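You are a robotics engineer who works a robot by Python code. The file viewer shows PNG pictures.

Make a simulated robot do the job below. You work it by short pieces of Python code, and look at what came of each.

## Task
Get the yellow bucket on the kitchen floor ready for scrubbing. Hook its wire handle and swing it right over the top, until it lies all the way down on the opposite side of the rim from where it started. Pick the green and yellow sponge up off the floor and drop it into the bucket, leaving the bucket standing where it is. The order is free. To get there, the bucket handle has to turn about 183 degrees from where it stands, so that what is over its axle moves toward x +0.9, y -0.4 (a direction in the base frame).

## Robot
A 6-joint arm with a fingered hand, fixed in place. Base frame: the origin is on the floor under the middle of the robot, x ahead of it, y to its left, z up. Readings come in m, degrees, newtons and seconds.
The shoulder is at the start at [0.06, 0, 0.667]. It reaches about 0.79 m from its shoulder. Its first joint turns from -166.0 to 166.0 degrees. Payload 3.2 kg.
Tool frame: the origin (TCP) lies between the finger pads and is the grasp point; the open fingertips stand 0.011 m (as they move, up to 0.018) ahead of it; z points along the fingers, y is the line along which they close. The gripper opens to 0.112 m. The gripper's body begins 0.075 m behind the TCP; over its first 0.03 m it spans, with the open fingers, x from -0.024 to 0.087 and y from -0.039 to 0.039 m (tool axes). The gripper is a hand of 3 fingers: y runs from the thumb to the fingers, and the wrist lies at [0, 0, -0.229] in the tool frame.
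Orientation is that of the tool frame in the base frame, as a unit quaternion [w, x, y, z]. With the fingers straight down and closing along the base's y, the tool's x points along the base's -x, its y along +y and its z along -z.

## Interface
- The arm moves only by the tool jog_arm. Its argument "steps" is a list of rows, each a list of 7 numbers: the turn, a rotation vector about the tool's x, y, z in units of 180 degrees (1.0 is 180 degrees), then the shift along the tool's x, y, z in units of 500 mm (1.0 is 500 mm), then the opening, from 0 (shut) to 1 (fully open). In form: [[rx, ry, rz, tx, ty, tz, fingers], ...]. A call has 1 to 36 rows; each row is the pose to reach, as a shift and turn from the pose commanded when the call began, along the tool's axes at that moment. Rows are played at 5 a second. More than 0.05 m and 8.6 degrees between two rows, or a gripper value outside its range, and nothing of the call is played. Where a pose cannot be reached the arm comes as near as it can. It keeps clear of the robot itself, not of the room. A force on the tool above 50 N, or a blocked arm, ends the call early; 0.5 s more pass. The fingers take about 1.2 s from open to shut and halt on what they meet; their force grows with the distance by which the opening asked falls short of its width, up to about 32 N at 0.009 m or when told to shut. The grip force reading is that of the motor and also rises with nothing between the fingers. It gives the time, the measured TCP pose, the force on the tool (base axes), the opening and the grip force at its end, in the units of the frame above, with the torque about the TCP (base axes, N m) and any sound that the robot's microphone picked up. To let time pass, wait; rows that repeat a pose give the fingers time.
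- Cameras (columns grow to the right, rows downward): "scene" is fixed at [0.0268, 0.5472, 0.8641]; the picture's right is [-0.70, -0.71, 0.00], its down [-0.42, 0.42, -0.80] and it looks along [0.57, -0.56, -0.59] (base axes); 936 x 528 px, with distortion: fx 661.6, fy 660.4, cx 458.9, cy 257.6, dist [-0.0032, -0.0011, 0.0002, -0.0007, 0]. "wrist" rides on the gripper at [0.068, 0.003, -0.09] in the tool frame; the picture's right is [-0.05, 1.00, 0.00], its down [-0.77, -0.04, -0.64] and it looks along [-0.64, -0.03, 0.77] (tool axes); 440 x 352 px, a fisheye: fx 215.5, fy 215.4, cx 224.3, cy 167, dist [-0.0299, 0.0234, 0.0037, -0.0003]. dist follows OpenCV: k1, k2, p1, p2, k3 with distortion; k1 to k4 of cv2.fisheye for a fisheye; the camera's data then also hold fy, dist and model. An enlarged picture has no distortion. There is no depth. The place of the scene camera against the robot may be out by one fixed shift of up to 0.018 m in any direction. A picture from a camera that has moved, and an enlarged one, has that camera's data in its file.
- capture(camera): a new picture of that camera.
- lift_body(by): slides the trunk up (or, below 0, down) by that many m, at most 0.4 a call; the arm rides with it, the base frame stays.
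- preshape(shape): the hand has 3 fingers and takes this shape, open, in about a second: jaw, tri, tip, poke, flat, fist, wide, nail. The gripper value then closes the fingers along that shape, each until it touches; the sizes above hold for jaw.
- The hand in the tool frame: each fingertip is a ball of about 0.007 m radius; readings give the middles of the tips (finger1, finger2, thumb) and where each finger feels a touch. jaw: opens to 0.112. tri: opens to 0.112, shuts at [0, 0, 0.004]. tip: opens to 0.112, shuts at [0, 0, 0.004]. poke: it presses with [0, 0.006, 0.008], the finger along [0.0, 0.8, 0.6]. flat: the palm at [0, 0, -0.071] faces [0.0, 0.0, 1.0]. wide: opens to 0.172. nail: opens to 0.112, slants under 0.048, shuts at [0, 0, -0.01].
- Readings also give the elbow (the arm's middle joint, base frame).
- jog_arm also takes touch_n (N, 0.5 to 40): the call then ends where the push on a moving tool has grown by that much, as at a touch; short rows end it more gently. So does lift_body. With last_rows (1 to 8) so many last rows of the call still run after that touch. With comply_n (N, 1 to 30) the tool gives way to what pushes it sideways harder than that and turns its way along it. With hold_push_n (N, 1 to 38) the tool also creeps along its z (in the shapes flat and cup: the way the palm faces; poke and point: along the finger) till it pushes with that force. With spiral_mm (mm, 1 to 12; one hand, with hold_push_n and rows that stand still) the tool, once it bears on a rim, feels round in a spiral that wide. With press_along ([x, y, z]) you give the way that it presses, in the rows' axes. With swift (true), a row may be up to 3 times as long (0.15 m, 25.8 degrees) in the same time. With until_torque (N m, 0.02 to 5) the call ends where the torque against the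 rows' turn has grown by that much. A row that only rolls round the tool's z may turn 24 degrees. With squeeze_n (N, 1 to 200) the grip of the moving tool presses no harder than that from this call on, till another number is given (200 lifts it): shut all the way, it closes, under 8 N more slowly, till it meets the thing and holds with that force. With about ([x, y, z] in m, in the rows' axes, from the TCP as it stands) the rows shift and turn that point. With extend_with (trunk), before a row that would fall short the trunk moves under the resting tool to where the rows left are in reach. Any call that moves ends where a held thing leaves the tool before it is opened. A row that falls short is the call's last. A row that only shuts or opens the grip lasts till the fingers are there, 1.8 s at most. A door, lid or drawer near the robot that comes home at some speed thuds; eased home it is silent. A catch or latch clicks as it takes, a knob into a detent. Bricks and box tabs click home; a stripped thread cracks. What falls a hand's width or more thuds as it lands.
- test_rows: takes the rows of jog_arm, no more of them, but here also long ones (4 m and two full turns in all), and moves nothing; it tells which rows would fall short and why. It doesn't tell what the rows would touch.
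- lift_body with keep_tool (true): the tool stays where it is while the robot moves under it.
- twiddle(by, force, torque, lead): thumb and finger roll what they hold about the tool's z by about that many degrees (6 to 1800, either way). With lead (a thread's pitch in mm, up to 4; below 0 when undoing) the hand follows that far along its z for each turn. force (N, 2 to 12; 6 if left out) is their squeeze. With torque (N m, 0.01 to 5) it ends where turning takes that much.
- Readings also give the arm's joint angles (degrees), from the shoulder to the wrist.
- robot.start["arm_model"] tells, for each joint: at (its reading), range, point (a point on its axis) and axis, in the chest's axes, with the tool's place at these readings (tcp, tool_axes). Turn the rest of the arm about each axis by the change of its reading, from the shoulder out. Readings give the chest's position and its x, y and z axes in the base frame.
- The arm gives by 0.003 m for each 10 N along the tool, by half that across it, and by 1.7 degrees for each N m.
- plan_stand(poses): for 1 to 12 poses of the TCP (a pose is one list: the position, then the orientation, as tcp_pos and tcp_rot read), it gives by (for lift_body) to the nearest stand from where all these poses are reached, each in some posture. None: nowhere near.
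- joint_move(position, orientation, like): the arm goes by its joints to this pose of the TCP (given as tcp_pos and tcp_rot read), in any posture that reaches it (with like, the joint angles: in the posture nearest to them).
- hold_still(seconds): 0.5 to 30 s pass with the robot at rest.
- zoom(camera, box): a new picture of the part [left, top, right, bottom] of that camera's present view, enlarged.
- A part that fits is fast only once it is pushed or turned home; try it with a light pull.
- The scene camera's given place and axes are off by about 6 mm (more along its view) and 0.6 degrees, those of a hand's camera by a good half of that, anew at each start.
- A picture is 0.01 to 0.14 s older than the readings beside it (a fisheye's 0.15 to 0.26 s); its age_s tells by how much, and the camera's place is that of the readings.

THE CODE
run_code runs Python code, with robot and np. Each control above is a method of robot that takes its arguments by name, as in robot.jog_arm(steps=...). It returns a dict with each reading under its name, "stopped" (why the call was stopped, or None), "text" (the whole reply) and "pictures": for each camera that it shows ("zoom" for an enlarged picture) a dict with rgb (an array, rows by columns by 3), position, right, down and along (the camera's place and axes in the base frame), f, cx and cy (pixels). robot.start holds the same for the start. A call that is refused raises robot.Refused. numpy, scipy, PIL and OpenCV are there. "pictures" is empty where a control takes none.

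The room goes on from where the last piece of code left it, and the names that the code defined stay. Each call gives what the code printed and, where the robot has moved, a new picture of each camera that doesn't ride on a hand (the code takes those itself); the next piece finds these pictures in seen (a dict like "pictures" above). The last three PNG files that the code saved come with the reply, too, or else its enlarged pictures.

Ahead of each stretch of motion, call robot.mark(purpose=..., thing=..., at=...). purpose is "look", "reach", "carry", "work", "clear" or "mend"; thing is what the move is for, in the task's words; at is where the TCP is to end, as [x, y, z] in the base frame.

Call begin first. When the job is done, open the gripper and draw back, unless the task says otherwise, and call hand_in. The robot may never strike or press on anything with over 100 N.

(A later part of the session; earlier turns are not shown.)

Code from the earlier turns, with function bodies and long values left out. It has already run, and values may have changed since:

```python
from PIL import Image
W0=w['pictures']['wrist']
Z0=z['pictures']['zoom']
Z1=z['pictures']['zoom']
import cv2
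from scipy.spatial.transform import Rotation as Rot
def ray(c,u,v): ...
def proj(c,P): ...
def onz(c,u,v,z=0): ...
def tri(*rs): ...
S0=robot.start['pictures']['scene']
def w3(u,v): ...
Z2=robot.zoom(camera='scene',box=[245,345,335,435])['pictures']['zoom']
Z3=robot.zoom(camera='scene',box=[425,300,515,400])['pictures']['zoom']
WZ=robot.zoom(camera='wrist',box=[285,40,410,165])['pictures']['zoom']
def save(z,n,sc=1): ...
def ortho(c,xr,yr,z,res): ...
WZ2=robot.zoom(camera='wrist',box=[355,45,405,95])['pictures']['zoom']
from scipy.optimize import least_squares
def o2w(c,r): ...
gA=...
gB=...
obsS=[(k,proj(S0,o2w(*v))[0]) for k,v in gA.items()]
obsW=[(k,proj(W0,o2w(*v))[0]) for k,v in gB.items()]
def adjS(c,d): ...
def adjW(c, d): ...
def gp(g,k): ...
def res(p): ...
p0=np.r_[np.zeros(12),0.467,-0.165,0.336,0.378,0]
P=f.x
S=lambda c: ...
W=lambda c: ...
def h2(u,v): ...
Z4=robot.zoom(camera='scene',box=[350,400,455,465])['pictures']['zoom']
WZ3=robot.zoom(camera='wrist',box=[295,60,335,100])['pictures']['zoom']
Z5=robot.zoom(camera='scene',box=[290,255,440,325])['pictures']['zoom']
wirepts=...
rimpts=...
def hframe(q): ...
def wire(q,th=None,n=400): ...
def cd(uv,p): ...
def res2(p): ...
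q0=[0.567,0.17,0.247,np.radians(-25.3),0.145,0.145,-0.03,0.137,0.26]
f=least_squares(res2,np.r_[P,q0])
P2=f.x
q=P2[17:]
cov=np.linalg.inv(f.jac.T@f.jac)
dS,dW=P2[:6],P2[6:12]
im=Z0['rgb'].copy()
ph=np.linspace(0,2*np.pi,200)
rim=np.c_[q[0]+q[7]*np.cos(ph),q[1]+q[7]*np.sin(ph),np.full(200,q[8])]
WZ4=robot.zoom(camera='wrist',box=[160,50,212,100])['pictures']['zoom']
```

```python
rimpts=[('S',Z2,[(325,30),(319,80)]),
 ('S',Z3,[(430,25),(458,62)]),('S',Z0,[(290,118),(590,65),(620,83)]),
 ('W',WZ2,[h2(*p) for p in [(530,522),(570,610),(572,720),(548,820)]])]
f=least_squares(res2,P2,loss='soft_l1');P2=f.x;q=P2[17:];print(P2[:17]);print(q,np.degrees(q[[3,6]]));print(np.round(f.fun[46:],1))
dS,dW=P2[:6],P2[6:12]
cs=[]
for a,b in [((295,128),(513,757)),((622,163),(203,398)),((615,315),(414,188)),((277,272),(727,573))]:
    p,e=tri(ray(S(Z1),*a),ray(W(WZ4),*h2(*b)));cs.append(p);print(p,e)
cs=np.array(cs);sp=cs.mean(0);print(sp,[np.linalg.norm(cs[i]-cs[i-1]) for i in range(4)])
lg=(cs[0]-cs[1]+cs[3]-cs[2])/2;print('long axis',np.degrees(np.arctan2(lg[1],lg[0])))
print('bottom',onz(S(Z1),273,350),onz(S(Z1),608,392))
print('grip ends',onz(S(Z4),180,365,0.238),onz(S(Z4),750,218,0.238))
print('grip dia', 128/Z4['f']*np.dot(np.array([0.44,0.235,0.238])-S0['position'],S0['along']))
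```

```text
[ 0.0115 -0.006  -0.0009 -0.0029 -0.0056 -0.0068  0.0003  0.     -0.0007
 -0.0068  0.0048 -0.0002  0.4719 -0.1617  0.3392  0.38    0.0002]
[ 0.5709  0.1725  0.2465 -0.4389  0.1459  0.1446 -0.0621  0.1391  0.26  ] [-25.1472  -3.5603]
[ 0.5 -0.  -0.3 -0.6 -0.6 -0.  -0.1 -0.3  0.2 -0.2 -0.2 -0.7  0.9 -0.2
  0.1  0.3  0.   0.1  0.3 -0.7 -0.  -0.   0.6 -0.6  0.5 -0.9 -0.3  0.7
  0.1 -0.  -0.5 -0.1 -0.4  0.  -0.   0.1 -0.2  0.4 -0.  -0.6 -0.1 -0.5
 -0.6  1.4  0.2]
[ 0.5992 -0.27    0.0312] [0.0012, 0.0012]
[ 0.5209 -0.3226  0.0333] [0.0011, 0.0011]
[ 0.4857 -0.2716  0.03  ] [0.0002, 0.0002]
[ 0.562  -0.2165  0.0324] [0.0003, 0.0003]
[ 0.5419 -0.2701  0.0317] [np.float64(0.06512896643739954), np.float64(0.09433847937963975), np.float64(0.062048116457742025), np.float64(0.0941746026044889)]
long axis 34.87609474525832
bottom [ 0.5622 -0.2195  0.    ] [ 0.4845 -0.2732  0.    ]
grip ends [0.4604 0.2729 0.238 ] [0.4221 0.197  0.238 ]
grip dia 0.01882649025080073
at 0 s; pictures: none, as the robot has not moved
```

```python
ZF=robot.zoom(camera='scene',box=[560,0,700,95])['pictures']['zoom'];save(ZF,'a.png')
AM=robot.start['arm_model']
def fk(j,chest):
    R=np.eye(3);t=np.zeros(3);pts=[]
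    for i in range(7):
        ax=np.array(AM['axis'][i]);p=np.array(AM['point'][i])
        pts.append(R@p+t+chest)
        if np.linalg.norm(ax)<.5: continue
        Ri=Rot.from_rotvec(ax/np.linalg.norm(ax)*np.radians(j[i]-AM['at'][i])).as_matrix()
        t=t+R@(p-Ri@p);R=R@Ri
    return R@np.array(AM['tcp'])+t+chest,R@np.array(AM['tool_axes']).T,pts
lo=np.array([r[0] for r in AM['range']]);hi=np.array([r[1] for r in AM['range']]);idx=[0,1,3,4,5,6]
def ik(p,R,j0,cz=0.517):
    ch=np.array([0,0,cz])
    def r(x):
        j=np.zeros(7);j[idx]=x;a,B,_=fk(j,ch)
        return np.r_[(a-p)*1000,Rot.from_matrix(B@R.T).as_rotvec()*200]
    f=least_squares(r,np.clip(np.array(j0)[idx],lo[idx]+.01,hi[idx]-.01),bounds=(lo[idx],hi[idx]))
    j=np.zeros(7);j[idx]=f.x;return j,np.linalg.norm(f.fun)
def yawv(d): return np.array([np.cos(np.radians(d)),np.sin(np.radians(d)),0])
UP=np.array([0,0,1.])
def frame(y,z):
    z=z/np.linalg.norm(z);y=y-z*(y@z);y/=np.linalg.norm(y);return np.c_[np.cross(y,z),y,z]
def quat(R): x,y,z,w=Rot.from_matrix(R).as_quat();return [w,x,y,z]
def mat(qq): return Rot.from_quat([qq[1],qq[2],qq[3],qq[0]]).as_matrix()
j0=np.array(AM['at'])
for t in (20,25,30,35):
    R=frame(yawv(35),yawv(-55)*np.sin(np.radians(t))-UP*np.cos(np.radians(t)))
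    print('long',t,ik(np.array([0.542,-0.270,0.016]),R,j0))
for t,t2 in ((20,10),(30,10),(20,15),(30,15),(10,20)):
    R=frame(yawv(125),yawv(35)*np.tan(np.radians(t))+yawv(-55)*np.tan(np.radians(t2))-UP)
    print('short',t,t2,ik(np.array([0.542,-0.270,0.016]),R,j0))
C,u,a=hframe(q)
def Rh(t): 
    t=np.radians(t);return frame(u*np.cos(t)+UP*np.sin(t),u*np.sin(t)-UP*np.cos(t))
def G(th,r=0.145): th=np.radians(th);return C+r*(-u*np.cos(th)+UP*np.sin(th))
j=j0
for th,t in ((0,45),(0,55),(20,50),(45,45),(90,45),(90,35),(135,45),(135,35),(165,45),(165,35),(165,55)):
    R=Rh(t);j,e=ik(G(th)+R[:,2]*0.03,R,j);print(th,t,np.round(j),round(e,1))
```

```text
long 20 (array([  24.3554,   99.4803,    0.    ,   51.0143,  117.4474,  -14.6546,
       -172.    ]), np.float64(28.509389586782795))
long 25 (array([  23.6926,  101.3897,    0.    ,   47.3156,  118.3589,  -16.9771,
       -172.    ]), np.float64(14.361484740877579))
long 30 (array([  22.9381,  103.8658,    0.    ,   42.6896,  119.3726,  -19.6395,
       -172.    ]), np.float64(0.704212090192449))
long 35 (array([  21.7867,  103.8206,    0.    ,   46.4638,   93.3654,  -21.1978,
       -144.3667]), np.float64(4.4610370762768204e-13))
short 20 10 (array([  35.4142,  114.3049,    0.    ,   13.944 , -143.5184,  -43.6087,
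         14.5159]), np.float64(4.88137152973736))
short 30 10 (array([  39.452 ,  116.139 ,    0.    ,   13.9423, -125.4903,  -45.4568,
         -1.2585]), np.float64(6.148903656208099))
short 20 15 (array([  34.6245,  107.1888,    0.    ,   31.1929, -139.793 ,  -28.3621,
          1.8878]), np.float64(4.4484776498680915e-13))
short 30 15 (array([  38.9215,  110.5801,    0.    ,   27.6768, -117.425 ,  -35.0647,
        -16.0926]), np.float64(2.0453034391425648e-13))
short 10 20 (array([  29.2728,  103.9827,    0.    ,   37.8957,   -4.5317,   18.6029,
       -157.3547]), np.float64(3.322090374200018e-13))
0 45 [-49.  62.   0. 101. 106. -50. -12.] 0.0
0 55 [-53.  66.   0.  99. 105. -62.  -1.] 0.0
20 50 [-50.  56.   0. 104. 108. -56. -12.] 0.0
45 45 [-43.  46.   0. 103. 115. -49. -32.] 0.0
90 45 [-31.  47.   0.  88. 122. -45. -57.] 0.0
90 35 [-28.  47.   0.  82. 144. -45. -80.] 0.0
135 45 [-22.  64.   0.  62. 130. -42. -77.] 0.0
135 35 [-20.  66.   0.  52. 156. -49. -99.] 0.0
165 45 [-19.  81.   0.  40. 136. -43. -86.] 0.0
165 35 [ -17.   88.    0.   21.  164.  -56. -107.] 1.9
165 55 [-20.  80.   0.  48. 110. -42. -60.] 0.0
at 0 s; pictures: a.png
```

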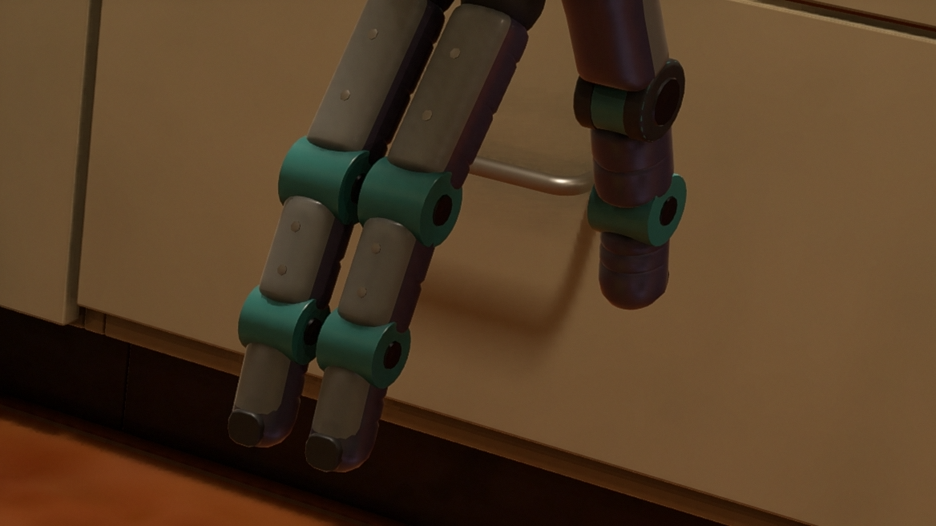

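```python
R0=mat(robot.start['tcp_rot']);p0=np.array(robot.start['tcp_pos'])
for tip,px in zip(robot.start['fingertips'],[(342,440),(265,415),(633,277)]):
    Pw=p0+R0@np.array(tip);o,d=ray(S(ZF),*px);print(proj(S(ZF),Pw),px,Pw-(o+d*((Pw-o)@d)))
def ontoolx(c,px,x,p0,R0):
    o,d=ray(c,*px);o=R0.T@(o-p0);d=R0.T@d;return o+d*(x-o[0])/d[0]
for n,px,x in[('f1 dist',(1078,528),.0185),('f1 tipj',(1050,413),.0185),('th mid',(330,598),.0095),('th dist',(331,484),.009),('f base',(970,850),.018),('th base',(440,870),.01)]:
    print(n,ontoolx(W(W0),w3(*px),x,p0,R0))
from scipy.spatial.transform import Slerp
def trace(poses,j,cz=0.517,n=6,pr=True):
    for (pa,Ra),(pb,Rb) in zip(poses[:-1],poses[1:]):
        sl=Slerp([0,1],Rot.from_matrix([Ra,Rb]))
        for s_ in np.linspace(0,1,n+1)[1:]:
            p=pa+(pb-pa)*s_;j,e=ik(p,sl(s_).as_matrix(),j,cz)
            if pr: print(np.round(p,3),np.round(j[idx]),round(e,1))
        if pr: print()
    return j
def Rs(t): return frame(yawv(35),yawv(-55)*np.sin(np.radians(t))-UP*np.cos(np.radians(t)))
sp0=np.array([0.542,-0.270,0.016])
Rd=frame(yawv(0),yawv(0)*np.sin(.45)-UP*np.cos(.45))
poses=[(p0-[0,0,.15],R0),(sp0+[0,0,.1],Rs(27)),(sp0,Rs(27)),(np.array([.52,-.15,.33]),Rs(27)),(np.array([.565,.17,.30]),Rh(30)),(G(0)-u*.04,Rh(50)),(G(45),Rh(50)),(G(90),Rh(45)),(G(135),Rh(45)),(G(165),Rh(45))]
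trace(poses,j0,n=4)
```

```text
[[340.3718 430.3418]] (342, 440) [ 0.0009 -0.0002  0.0017]
[[259.8826 410.3018]] (265, 415) [0.0012 0.0004 0.0008]
[[630.2918 273.9735]] (633, 277) [0.0007 0.0002 0.0005]
f1 dist [ 0.0185  0.0509 -0.0362]
f1 tipj [ 0.0185  0.0608 -0.0084]
th mid [ 0.0095 -0.0504 -0.0356]
th dist [ 0.009  -0.0625 -0.0082]
f base [ 0.018   0.0229 -0.074 ]
th base [ 0.01   -0.0246 -0.0719]
[ 0.467 -0.178  0.36 ] [  23.   36.   96.  -15.   48. -110.] 0.0
[ 0.492 -0.208  0.279] [ 24.  48.  95. -17.  28. -85.] 0.0
[ 0.517 -0.239  0.197] [ 24.  63.  86. -40.  16. -43.] 0.0
[ 0.542 -0.27   0.116] [ 24.  82.  67. -66.  18.  -5.] 0.0

[ 0.542 -0.27   0.091] [ 24.  87.  62. -66.  18.  -5.] 0.0
[ 0.542 -0.27   0.066] [ 24.  92.  56. -64.  18.  -8.] 0.0
[ 0.542 -0.27   0.041] [ 24.  98.  49. -59.  20. -13.] 0.0
[ 0.542 -0.27   0.016] [ 24. 105.  38. -52.  22. -22.] 0.0

[ 0.536 -0.24   0.094] [ 20.  83.  70. -81.  18.  13.] 0.0
[ 0.531 -0.21   0.173] [ 17.  68.  87. -82.  19.  17.] 0.0
[ 0.526 -0.18   0.252] [ 13.  54.  97. -70.  23.   6.] 0.0
[ 0.52 -0.15  0.33] [  9.  41. 101. -55.  30. -11.] 0.0

[ 0.531 -0.07   0.322] [ -0.  41. 102. -54.  30.  13.] 0.0
[0.542 0.01  0.315] [-10.  43. 100. -54.  31.  37.] 0.0
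[0.554 0.09  0.308] [-20.  47.  95. -56.  33.  61.] 0.0
[0.565 0.17  0.3  ] [-29.  53.  85. -58.  38.  83.] 0.0

[0.525 0.19  0.287] [-35.  52.  95. -77.  38. 109.] 0.0
[0.484 0.211 0.273] [-43.  53. 102. -90.  44. 127.] 0.0
[0.444 0.231 0.26 ] [-52.  56. 105. -97.  51. 139.] 0.0
[0.403 0.251 0.247] [-60.  60. 105. -97.  59. 144.] 0.0

[0.422 0.242 0.272] [-57.  55. 106. -98.  58. 141.] 0.0
[0.441 0.234 0.298] [-54.  51. 107. -98.  58. 136.] 0.0
[0.459 0.225 0.323] [-51.  48. 107. -97.  57. 131.] 0.0
[0.478 0.216 0.349] [-48.  44. 106. -95.  56. 125.] 0.0

[0.501 0.205 0.36 ] [-44.  43. 104. -93.  53. 120.] 0.0
[0.524 0.194 0.37 ] [-40.  42. 100. -90.  51. 114.] 0.0
[0.548 0.183 0.381] [-37.  42.  96. -85.  49. 106.] 0.0
[0.571 0.172 0.392] [-33.  43.  91. -80.  48.  98.] 0.0

[0.594 0.162 0.381] [-31.  46.  87. -79.  46.  96.] 0.0
[0.617 0.151 0.37 ] [-28.  50.  82. -78.  44.  93.] 0.0
[0.641 0.14  0.36 ] [-26.  54.  76. -76.  43.  89.] 0.0
[0.664 0.129 0.349] [-23.  59.  69. -73.  43.  84.] 0.0

[0.672 0.125 0.333] [-23.  62.  66. -74.  42.  84.] 0.0
[0.681 0.121 0.317] [-22.  65.  62. -73.  41.  84.] 0.0
[0.689 0.117 0.3  ] [-21.  69.  58. -73.  41.  83.] 0.0
[0.698 0.113 0.284] [-20.  73.  53. -72.  41.  81.] 0.0
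at 0 s; pictures: none, as the robot has not moved
```

```python
from scipy.interpolate import CubicSpline, PchipInterpolator
from scipy.spatial.transform import RotationSpline
last=robot.start
def cur(): return np.array(last['tcp_pos'],float),mat(last['tcp_rot'])
def torows(ps,Rs_,ws,ref=None):
    p0,R0=ref or cur()
    return [[float(x) for x in np.r_[Rot.from_matrix(R0.T@R).as_rotvec()/np.pi,R0.T@(p-p0)/0.5,np.clip(w/0.112,0,1)]] for p,R,w in zip(ps,Rs_,ws)]
def path(keys,w0,step=0.035,astep=6.0,ease=(True,True)):
    """keys: (pos,R,opening m); a smooth path from the present pose"""
    p0,R0=cur();K=[(p0,R0,w0)]+list(keys)
    d=[max(np.linalg.norm(b[0]-a_[0])/step,np.degrees(Rot.from_matrix(a_[1].T@b[1]).magnitude())/astep,0.3) for a_,b in zip(K[:-1],K[1:])]
    t=np.r_[0,np.cumsum(d)]
    ps=PchipInterpolator(t,[k[0] for k in K]) if len(K)>2 else (lambda s:np.array([K[0][0]+(K[1][0]-K[0][0])*x/t[1] for x in s]))
    rv=PchipInterpolator(t,[Rot.from_matrix(R0.T@k[1]).as_rotvec() for k in K]);ws=PchipInterpolator(t,[k[2] for k in K])
    n=int(np.ceil(t[-1]))+sum(ease)
    v=np.ones(n)
    if ease[0] and n>3: v[0]=.35;v[1]=.75
    if ease[1] and n>3: v[-1]=.3;v[-2]=.7
    s=np.cumsum(v)/v.sum()*t[-1]
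    return ps(s),[R0@Rot.from_rotvec(x).as_matrix() for x in rv(s)],ws(s)
def show(r):
    print({k:r.get(k) for k in('clock','stopped','tcp_pos','tcp_rot','ft_force','width','grip_force','fingertips','joint angles','chest position')})
    ex=[l for l in r['text'].split('\n') if l.split(':')[0] not in robot.start]
    print(ex)
def go(P_,**kw):
    global last
    last=robot.jog_arm(steps=torows(*P_),**kw);show(last);return last
robot.mark(purpose='reach',thing='green and yellow sponge',at=[0.542,-0.270,0.02])
last=robot.lift_body(by=-0.15);show(last)
W1=robot.capture(camera='wrist')['pictures']['wrist'];save(W1,'a.png',2)
Rg=Rs(27);spg=np.array([0.542,-0.270,0.020])
pre=spg-Rg[:,2]*0.085
Pp=path([(pre,Rg,0.112)],0.112,step=0.04)
print(len(Pp[0]));print(robot.test_rows(steps=torows(list(Pp[0])+[spg],Pp[1]+[Rg],list(Pp[2])+[0.112]))['text'])
```

```text
{'clock': 2.3, 'stopped': None, 'tcp_pos': [0.4426, -0.1467, 0.4423], 'tcp_rot': [0.002, 0.001, 1.0, 0.0], 'ft_force': [0.0, 0.1, -0.1], 'width': 0.1121, 'grip_force': 0.1, 'fingertips': [[0.0095, 0.0614, 0.0045], [-0.0095, 0.0628, 0.005], [0.0004, -0.0635, 0.0043]], 'joint angles': [21.2, 26.7, 0.0, 92.0, -20.0, 72.1, -131.1], 'chest position': [-0.0007, -0.0004, 0.5168]}
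[]
13
every row is in reach
fingertips at the last pose, as now bent (base frame): [[0.586, -0.23, 0.01], [0.596, -0.244, 0.019], [0.489, -0.309, 0.015]]
at 2 s; pictures: scene, a.png
```

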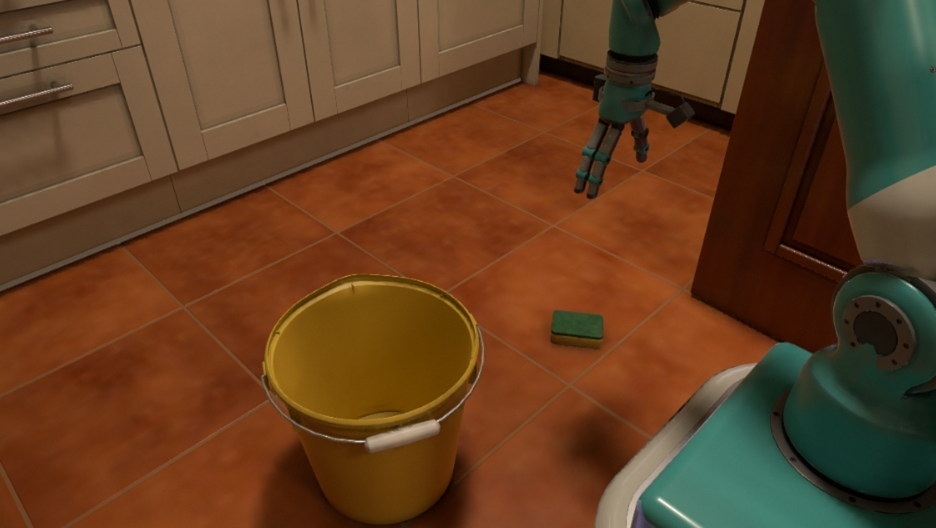

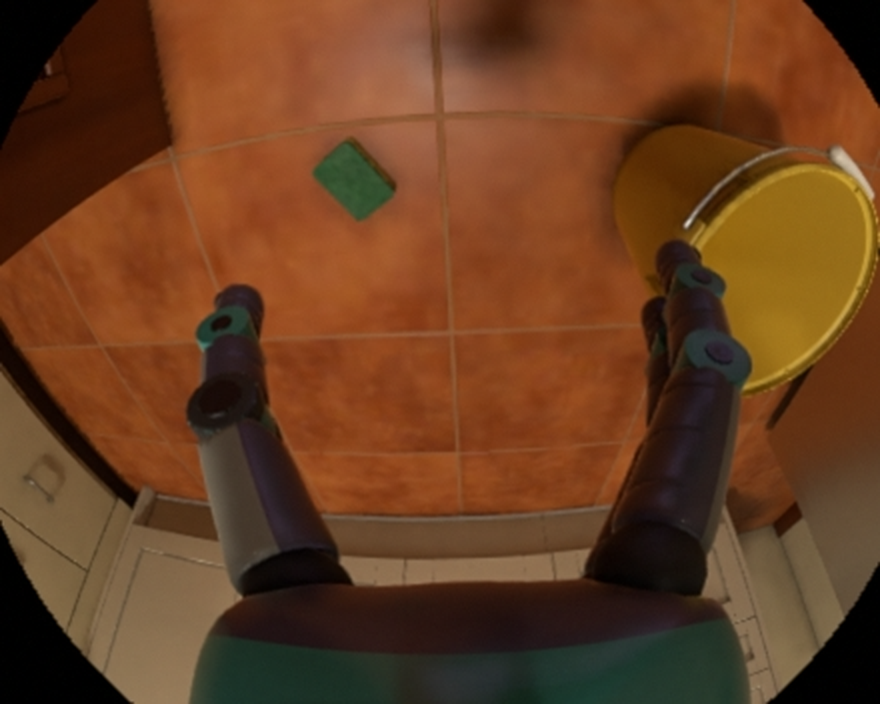

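```python
W1b=robot.zoom(camera='wrist',box=[330,60,440,170])['pictures']['zoom']
W1s=robot.zoom(camera='wrist',box=[150,62,205,117])['pictures']['zoom']
go(Pp)
W2=robot.capture(camera='wrist')['pictures']['wrist']
def spbox(c,sp,yaw=35,L=0.094,Wd=0.063,z=0.031):
    e=yawv(yaw);f_=yawv(yaw+90)
    return np.array([np.r_[sp[:2],z]+e*L/2*i+f_*Wd/2*j for i,j in((1,1),(1,-1),(-1,-1),(-1,1))])
im=cv2.resize(W2['rgb'],None,fx=3,fy=3,interpolation=cv2.INTER_CUBIC)
B=spbox(W2,spg)
for i in range(4):
    for uu,vv in proj(W(W2),np.linspace(B[i],B[i-1],15)): cv2.circle(im,(int(uu*3+1),int(vv*3+1)),2,(0,255,255),-1)
Image.fromarray(im).save('a.png')
```

```text
{'clock': 5.3, 'stopped': None, 'tcp_pos': [0.5173, -0.2396, 0.0939], 'tcp_rot': [0.206, 0.448, 0.863, -0.106], 'ft_force': [0.0, 0.5, 0.4], 'width': 0.1121, 'grip_force': 0.1, 'fingertips': [[0.0095, 0.0614, 0.0045], [-0.0095, 0.0628, 0.005], [0.0004, -0.0635, 0.0043]], 'joint angles': [21.3, 81.7, 0.0, 76.4, -97.5, 16.7, 29.8], 'chest position': [-0.0007, -0.0004, 0.5168]}
["joints allow a turn about the tool's z of: [140.0, -200.0]"]
at 5 s; pictures: scene, a.png
```

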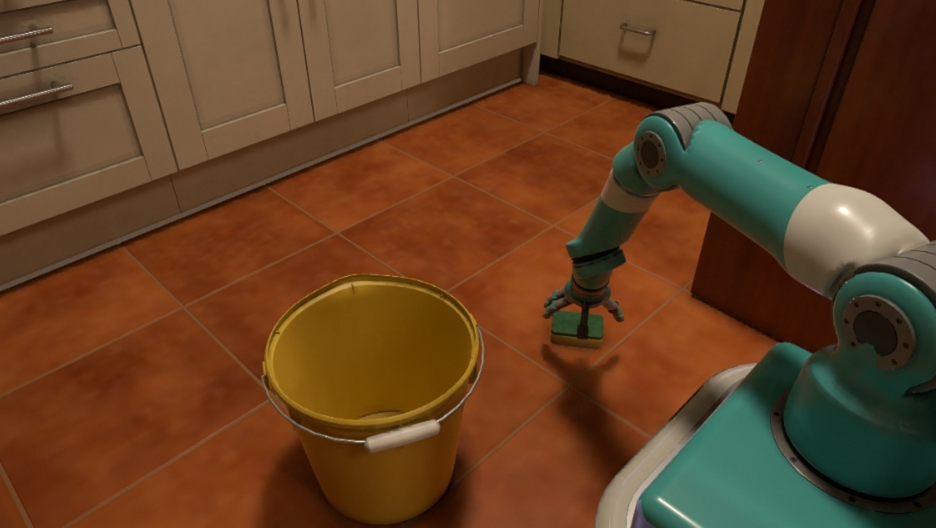

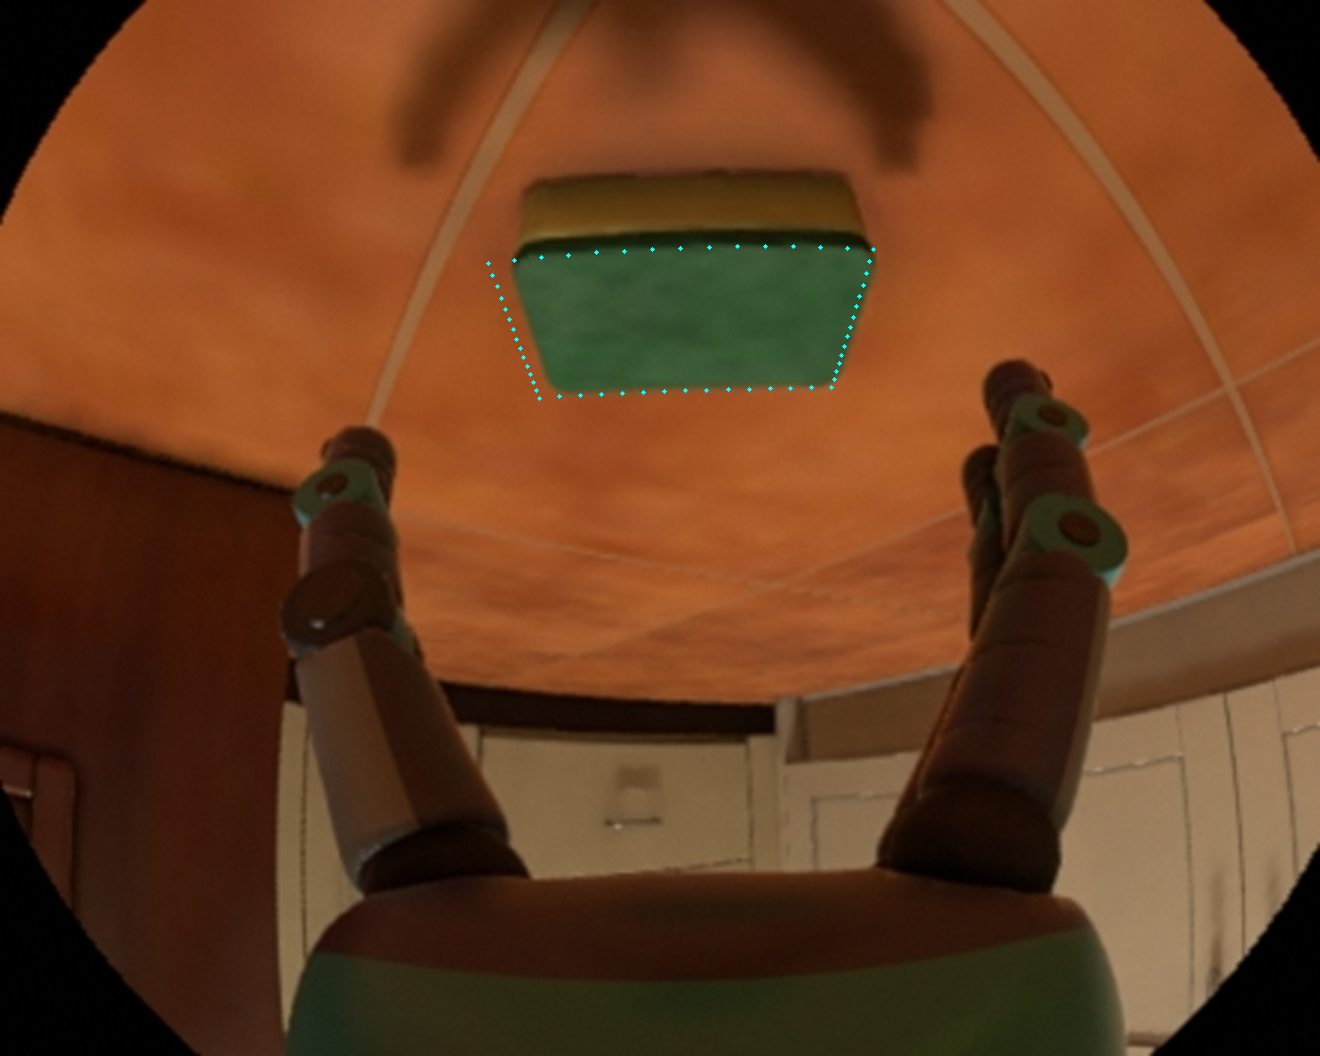

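```python
r=robot.capture(camera='wrist');W2=r['pictures']['wrist'];print(r['text']);print(pre)
W2z=robot.zoom(camera='wrist',box=[155,35,310,150])['pictures']['zoom'];save(W2z,'a.png',2)
O=ortho(W(W2z),(0.47,0.62),(-0.345,-0.195),0.031,0.0002)
m=((O[...,1].astype(int)>O[...,0].astype(int)+5)).astype(np.uint8)
cn=max(cv2.findContours(m,cv2.RETR_EXTERNAL,cv2.CHAIN_APPROX_NONE)[0],key=cv2.contourArea)
(cc,rr),(w_,h_),an=cv2.minAreaRect(cn);print(0.62-rr*.0002,-0.195-cc*.0002,w_*.0002,h_*.0002,an)
Image.fromarray(O).save('b.png')
```

```text
taken
[ 0.5199 -0.2384  0.0957]
0.5432096923828125 -0.2657353759765625 0.09064559936523438 0.06698057861328126 55.47599411010742
at 5 s; pictures: a.png, b.png
```

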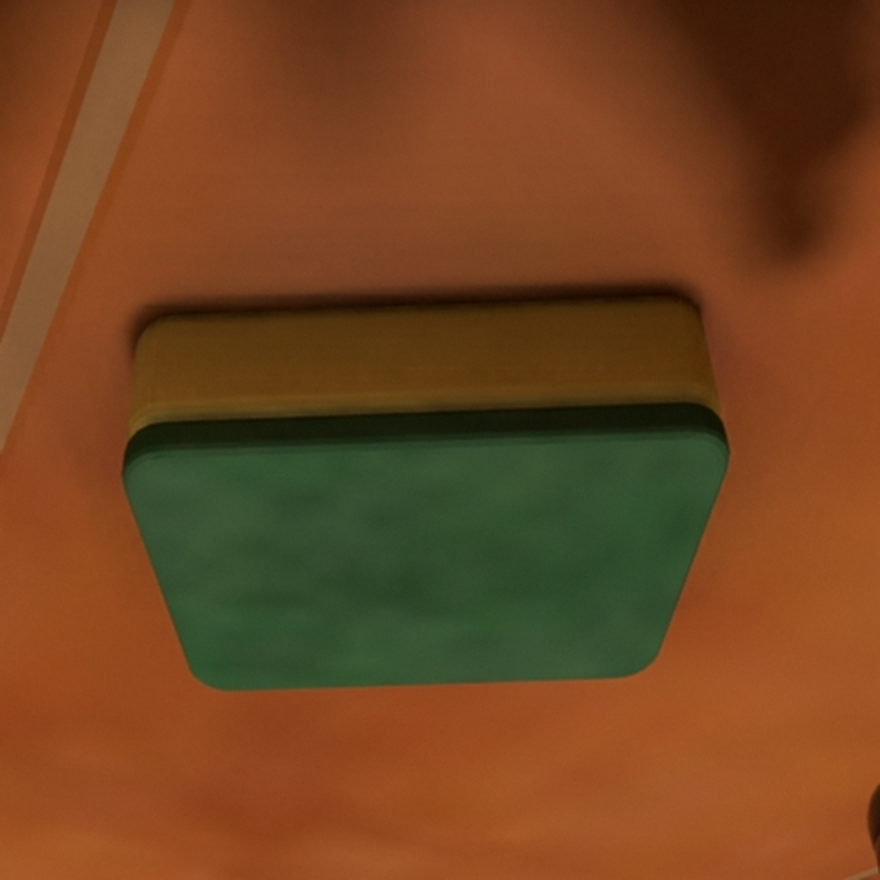

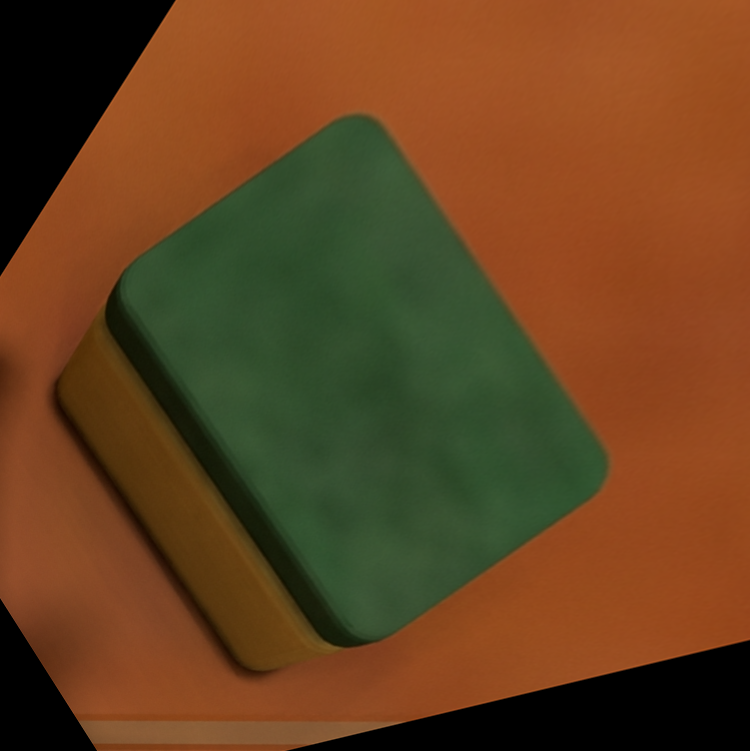

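```python
spg=np.array([0.5435,-0.2665,0.0205])
ps,Rr,ws=path([(spg,Rg,0.112)],0.112,step=0.025)
ps=list(ps)+[spg];Rr=Rr+[Rg];ws=list(ws)+[0.0]
pm,Rm=cur()
last=robot.jog_arm(steps=torows(ps,Rr,ws,ref=((pm+pre)/2,Rm)),squeeze_n=8);show(last)
W3=robot.capture(camera='wrist')['pictures']['wrist'];save(W3,'a.png',2)
save(robot.zoom(camera='scene',box=[510,270,650,370])['pictures']['zoom'],'b.png')
```

```text
{'clock': 8.2, 'stopped': None, 'tcp_pos': [0.5426, -0.267, 0.0208], 'tcp_rot': [0.209, 0.449, 0.862, -0.109], 'ft_force': [0.3, 0.9, -0.1], 'width': 0.0881, 'grip_force': 0.0, 'fingertips': [[0.0108, 0.049, 0.0046], [-0.0097, 0.0492, 0.0048], [0.0003, -0.0534, 0.0031]], 'joint angles': [23.2, 103.2, 0.0, 41.2, -55.4, 21.1, -17.9], 'chest position': [-0.0007, -0.0004, 0.5168]}
["joints allow a turn about the tool's z of: [190.0, -150.0]"]
at 8 s; pictures: scene, a.png, b.png
```

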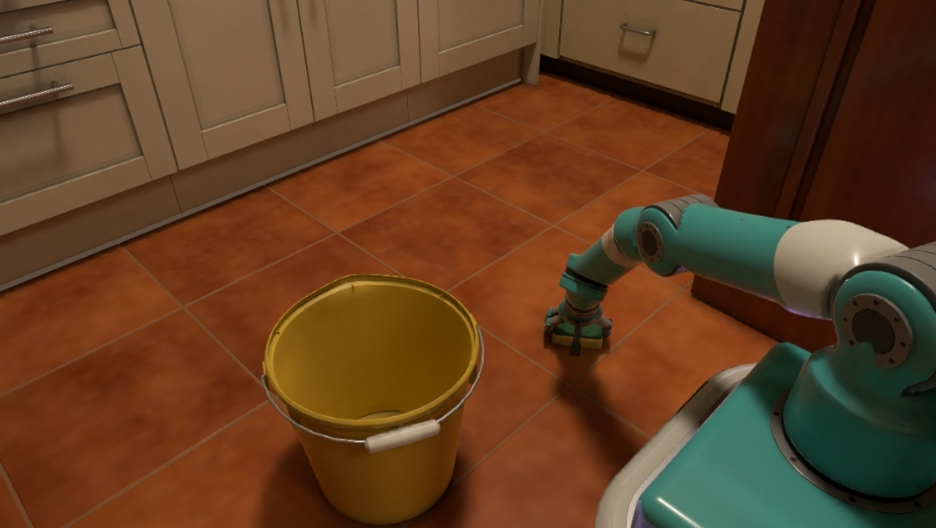

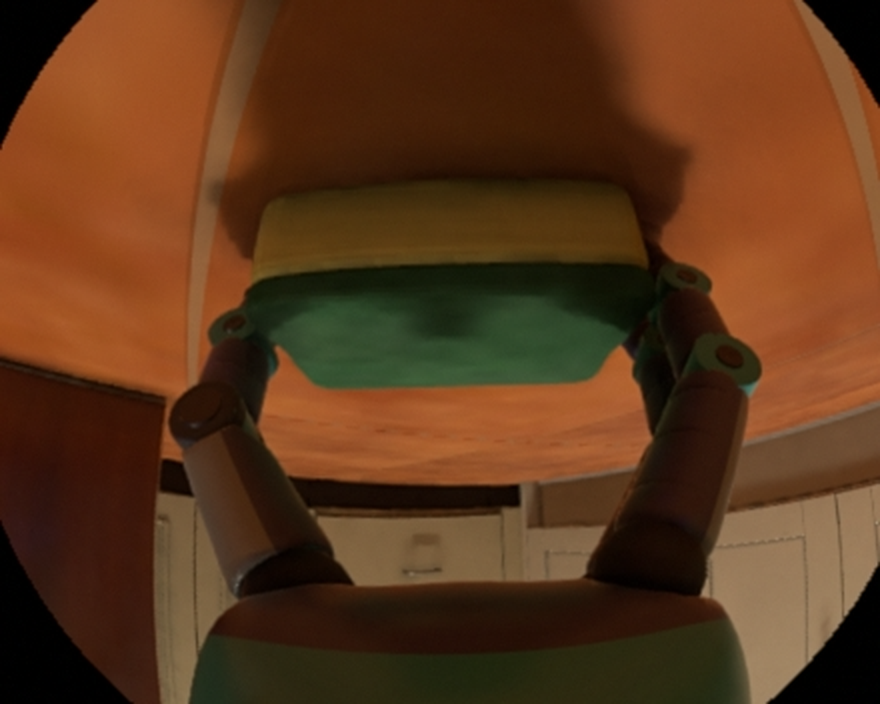

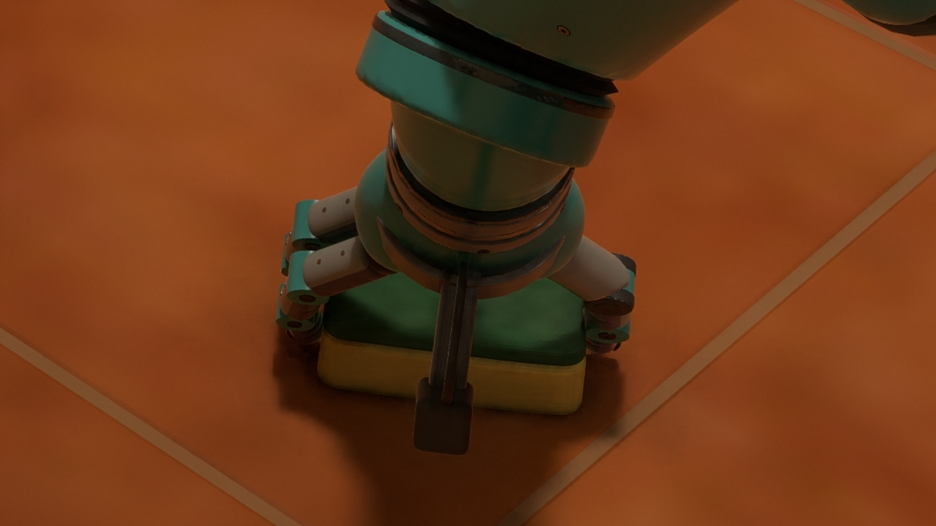

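```python
print(last['text'])
last=robot.hold_still(seconds=0.5);print(last['text'])
```

```text
clock: 8.2
tcp_pos: [0.5426, -0.267, 0.0208]
tcp_rot: [0.209, 0.449, 0.862, -0.109]
ft_force: [0.3, 0.9, -0.1]
ft_torque: [0.0, 0.0, -0.02]
width: 0.0881
grip_force: 0.0
shape: jaw
fingertips: [[0.0108, 0.049, 0.0046], [-0.0097, 0.0492, 0.0048], [0.0003, -0.0534, 0.0031]]
joint angles: [23.2, 103.2, 0.0, 41.2, -55.4, 21.1, -17.9]
elbow: [0.3182, -0.1087, 0.4168]
joints allow a turn about the tool's z of: [190.0, -150.0]
trunk travel left (down, up): [0.0, 0.59]
chest position: [-0.0007, -0.0004, 0.5168]
chest axes: [[1.0, 0.0, 0.0], [0.0, 1.0, 0.0], [0.0, 0.0, 1.0]]
clock: 8.7
tcp_pos: [0.5426, -0.2671, 0.0208]
tcp_rot: [0.209, 0.449, 0.862, -0.109]
ft_force: [-0.9, -0.3, -0.6]
mean force: [0.28, 0.21, 0.28]
ft_torque: [0.01, -0.03, 0.0]
width: 0.0808
grip_force: 0.1
shape: jaw
fingertips: [[0.0102, 0.0464, 0.0041], [-0.0096, 0.0455, 0.0041], [0.0001, -0.0502, 0.0023]]
joint angles: [23.2, 103.2, 0.0, 41.2, -55.4, 21.1, -17.9]
elbow: [0.3182, -0.1087, 0.4168]
trunk travel left (down, up): [0.0, 0.59]
chest position: [-0.0007, -0.0004, 0.5168]
chest axes: [[1.0, 0.0, 0.0], [0.0, 1.0, 0.0], [0.0, 0.0, 1.0]]
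at 9 s; pictures: scene
```

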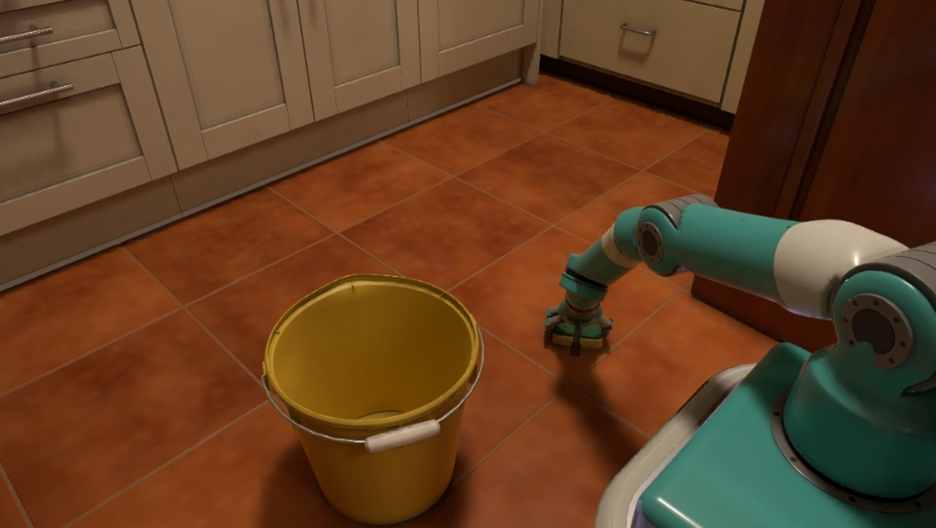

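```python
W3=robot.capture(camera='wrist')['pictures']['wrist'];save(W3,'a.png',2)
save(robot.zoom(camera='scene',box=[530,295,630,365])['pictures']['zoom'],'b.png')
```

```text
at 9 s; pictures: a.png, b.png
```

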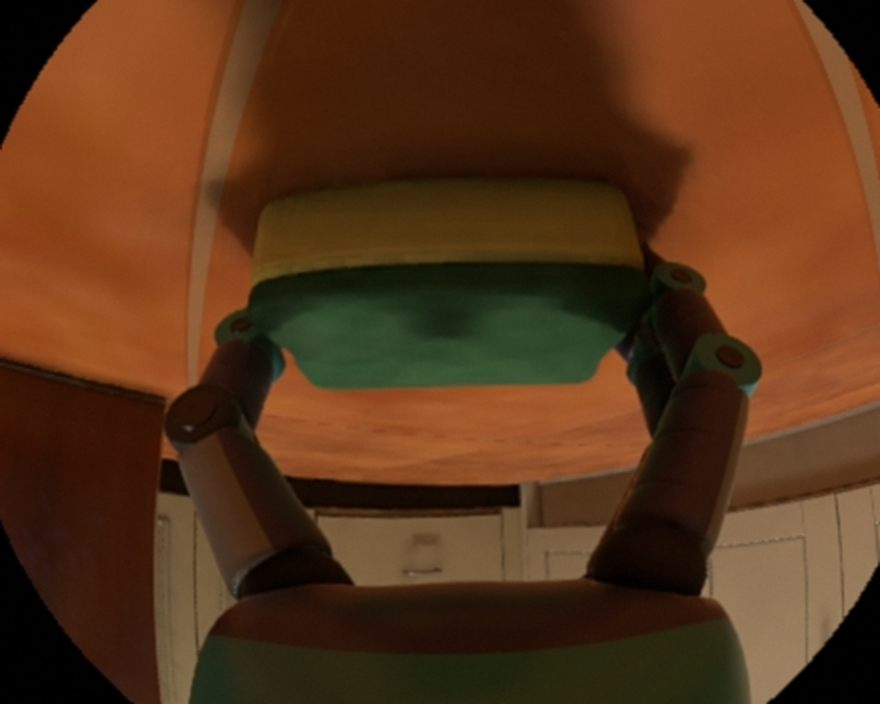

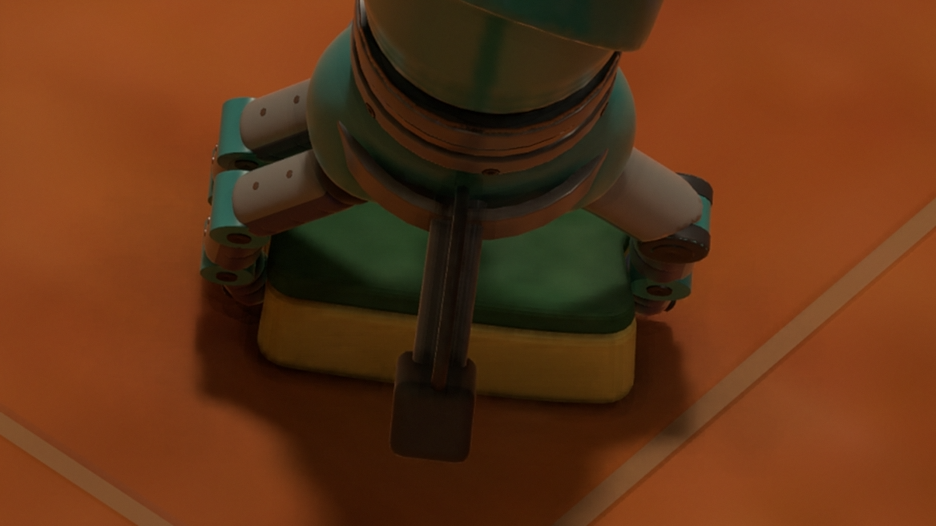

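```python
Rdrop=Rh(32);pdrop=np.r_[C[:2],0.235]
robot.mark(purpose='carry',thing='green and yellow sponge',at=[float(x) for x in pdrop])
pm,Rm=cur()
go(path([(pm+np.array([-0.008,0.012,0.075]),Rg,0.073)],0.073,step=0.025))
W3=robot.capture(camera='wrist')['pictures']['wrist'];save(W3,'a.png',2)
```

```text
{'clock': 10.4, 'stopped': None, 'tcp_pos': [0.5342, -0.2555, 0.0965], 'tcp_rot': [0.206, 0.448, 0.863, -0.107], 'ft_force': [0.0, 0.1, -0.1], 'width': 0.0705, 'grip_force': 0.8, 'fingertips': [[0.0099, 0.0414, 0.0034], [-0.0104, 0.041, 0.0052], [0.0002, -0.0462, 0.0033]], 'joint angles': [22.5, 83.8, 0.0, 68.5, -76.5, 17.0, 6.9], 'chest position': [-0.0007, -0.0004, 0.5168]}
["joints allow a turn about the tool's z of: [170.0, -180.0]"]
at 10 s; pictures: scene, a.png
```

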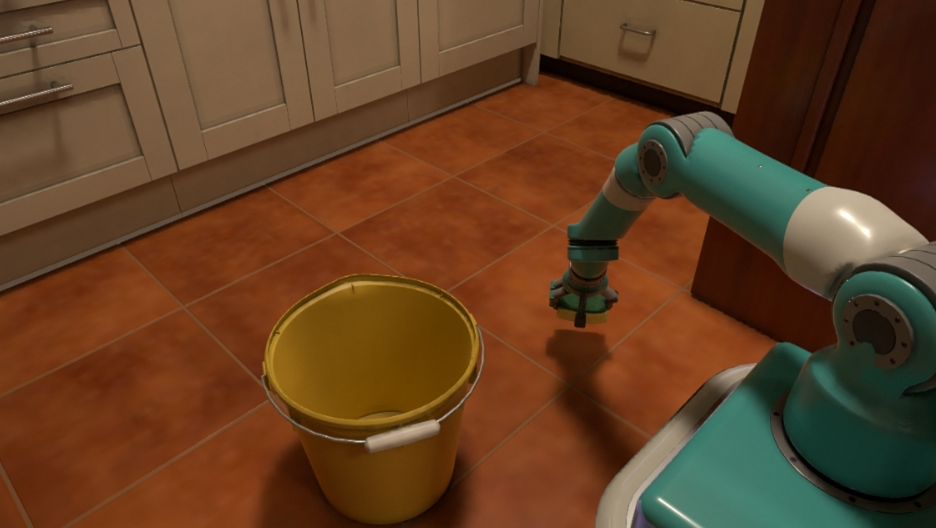

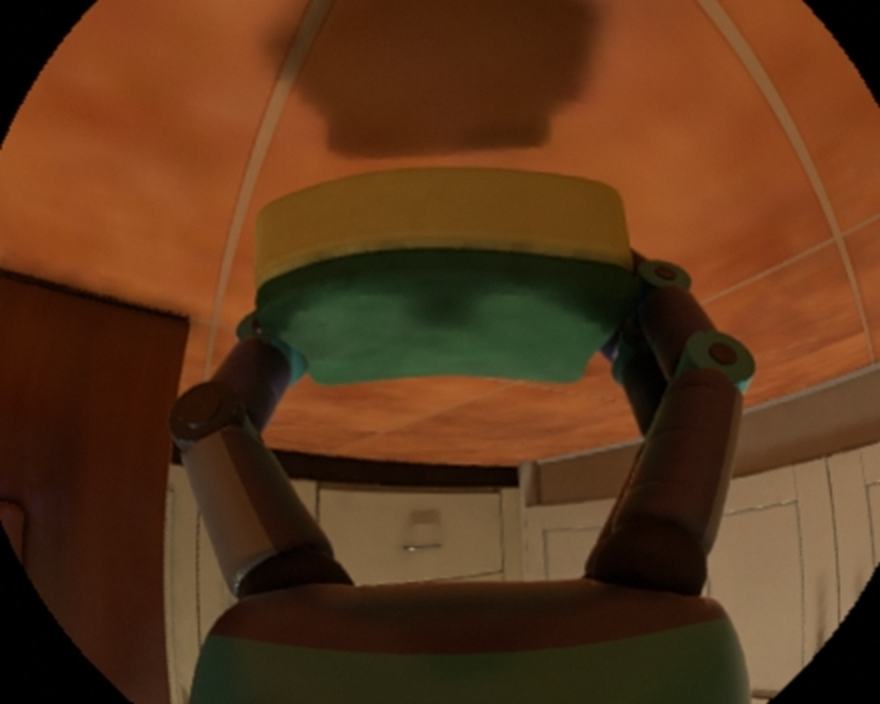

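```python
sl=Slerp([0,1],Rot.from_matrix([Rg,Rdrop]));Rm_=lambda s:sl(s).as_matrix()
pdrop=np.r_[C[:2],0.24]
Pp=path([(np.array([0.533,-0.205,0.24]),Rm_(.25),0.073),(np.array([0.543,-0.06,0.345]),Rm_(.6),0.073),(np.array([0.562,0.11,0.338]),Rm_(.92),0.073),(np.array([0.570,0.166,0.295]),Rm_(1),0.073),(pdrop,Rdrop,0.073)],0.073,step=0.038)
t=robot.test_rows(steps=torows(*Pp));print(len(Pp[0]),t['text'])
if 'every row is in reach' in t['text']:
    go(Pp)
    W4=robot.capture(camera='wrist')['pictures']['wrist'];save(W4,'a.png',2)
```

```text
19 every row is in reach
fingertips at the last pose, as now bent (base frame): [[0.611, 0.166, 0.257], [0.603, 0.148, 0.255], [0.539, 0.189, 0.211]]
{'clock': 14.6, 'stopped': None, 'tcp_pos': [0.5728, 0.1707, 0.2366], 'tcp_rot': [0.233, 0.812, 0.515, 0.145], 'ft_force': [-0.4, 0.1, -1.1], 'width': 0.0721, 'grip_force': 0.8, 'fingertips': [[0.0105, 0.043, 0.0046], [-0.0101, 0.0414, 0.0037], [0.0005, -0.047, 0.0037]], 'joint angles': [-29.0, 63.0, 0.0, 80.5, -67.8, 35.1, 95.7], 'chest position': [-0.0007, -0.0004, 0.5168]}
["joints allow a turn about the tool's z of: [70.0, -270.0]"]
at 15 s; pictures: scene, a.png
```

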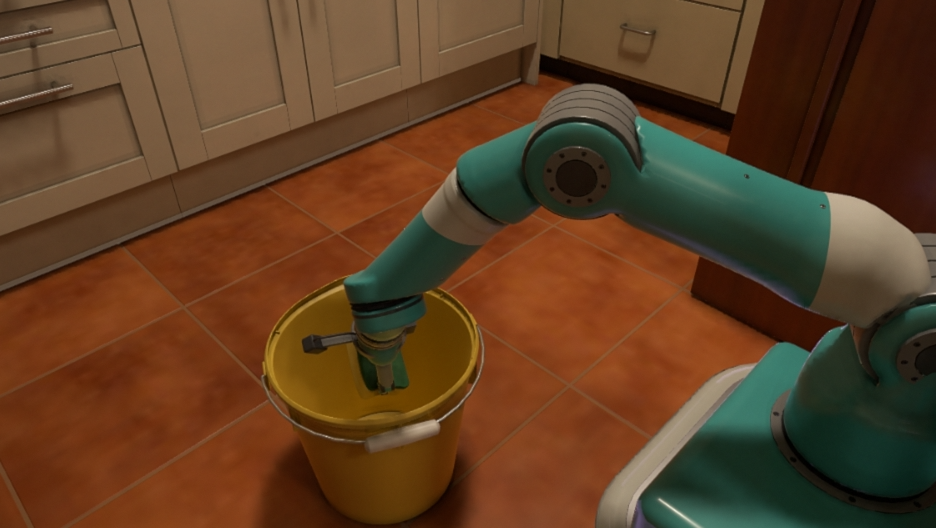

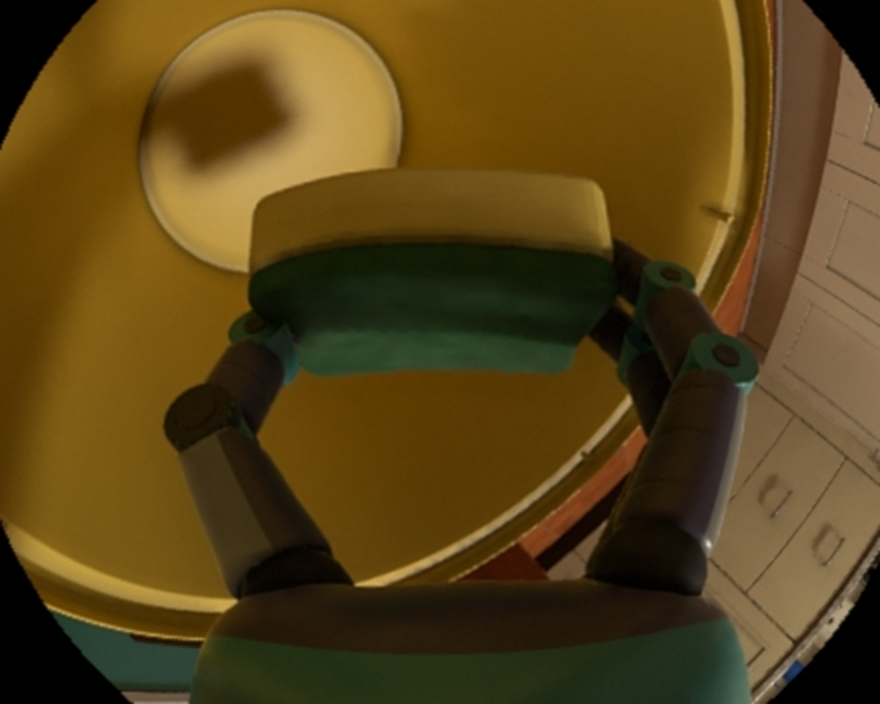

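```python
pm,Rm=cur()
robot.mark(purpose='clear',thing='green and yellow sponge',at=[float(x) for x in pm])
last=robot.jog_arm(steps=[[0,0,0,0,0,0,1.0]]);show(last)
W5=robot.capture(camera='wrist')['pictures']['wrist'];save(W5,'a.png',2)
im=cv2.resize(W5['rgb'],None,fx=3,fy=3,interpolation=cv2.INTER_CUBIC)
ph=np.linspace(0,2*np.pi,200);rim=np.c_[q[0]+q[7]*np.cos(ph),q[1]+q[7]*np.sin(ph),np.full(200,q[8])]
for uu,vv in proj(W(W5),rim): cv2.circle(im,(int(uu*3+1),int(vv*3+1)),2,(0,255,255),-1)
Image.fromarray(im).save('a.png')
```

```text
{'clock': 15.5, 'stopped': None, 'tcp_pos': [0.572, 0.1723, 0.2394], 'tcp_rot': [0.233, 0.812, 0.516, 0.145], 'ft_force': [-0.6, -0.3, -0.1], 'width': 0.1118, 'grip_force': 0.1, 'fingertips': [[0.0099, 0.0626, 0.0038], [-0.0102, 0.0628, 0.0041], [-0.0004, -0.0637, 0.004]], 'joint angles': [-29.0, 62.9, 0.0, 80.6, -67.9, 34.9, 95.7], 'chest position': [-0.0007, -0.0003, 0.5168]}
['mean force: [0.17, 0.0, 0.21]', "joints allow a turn about the tool's z of: [70.0, -270.0]", 'heard: thud']
at 16 s; pictures: scene, a.png
```

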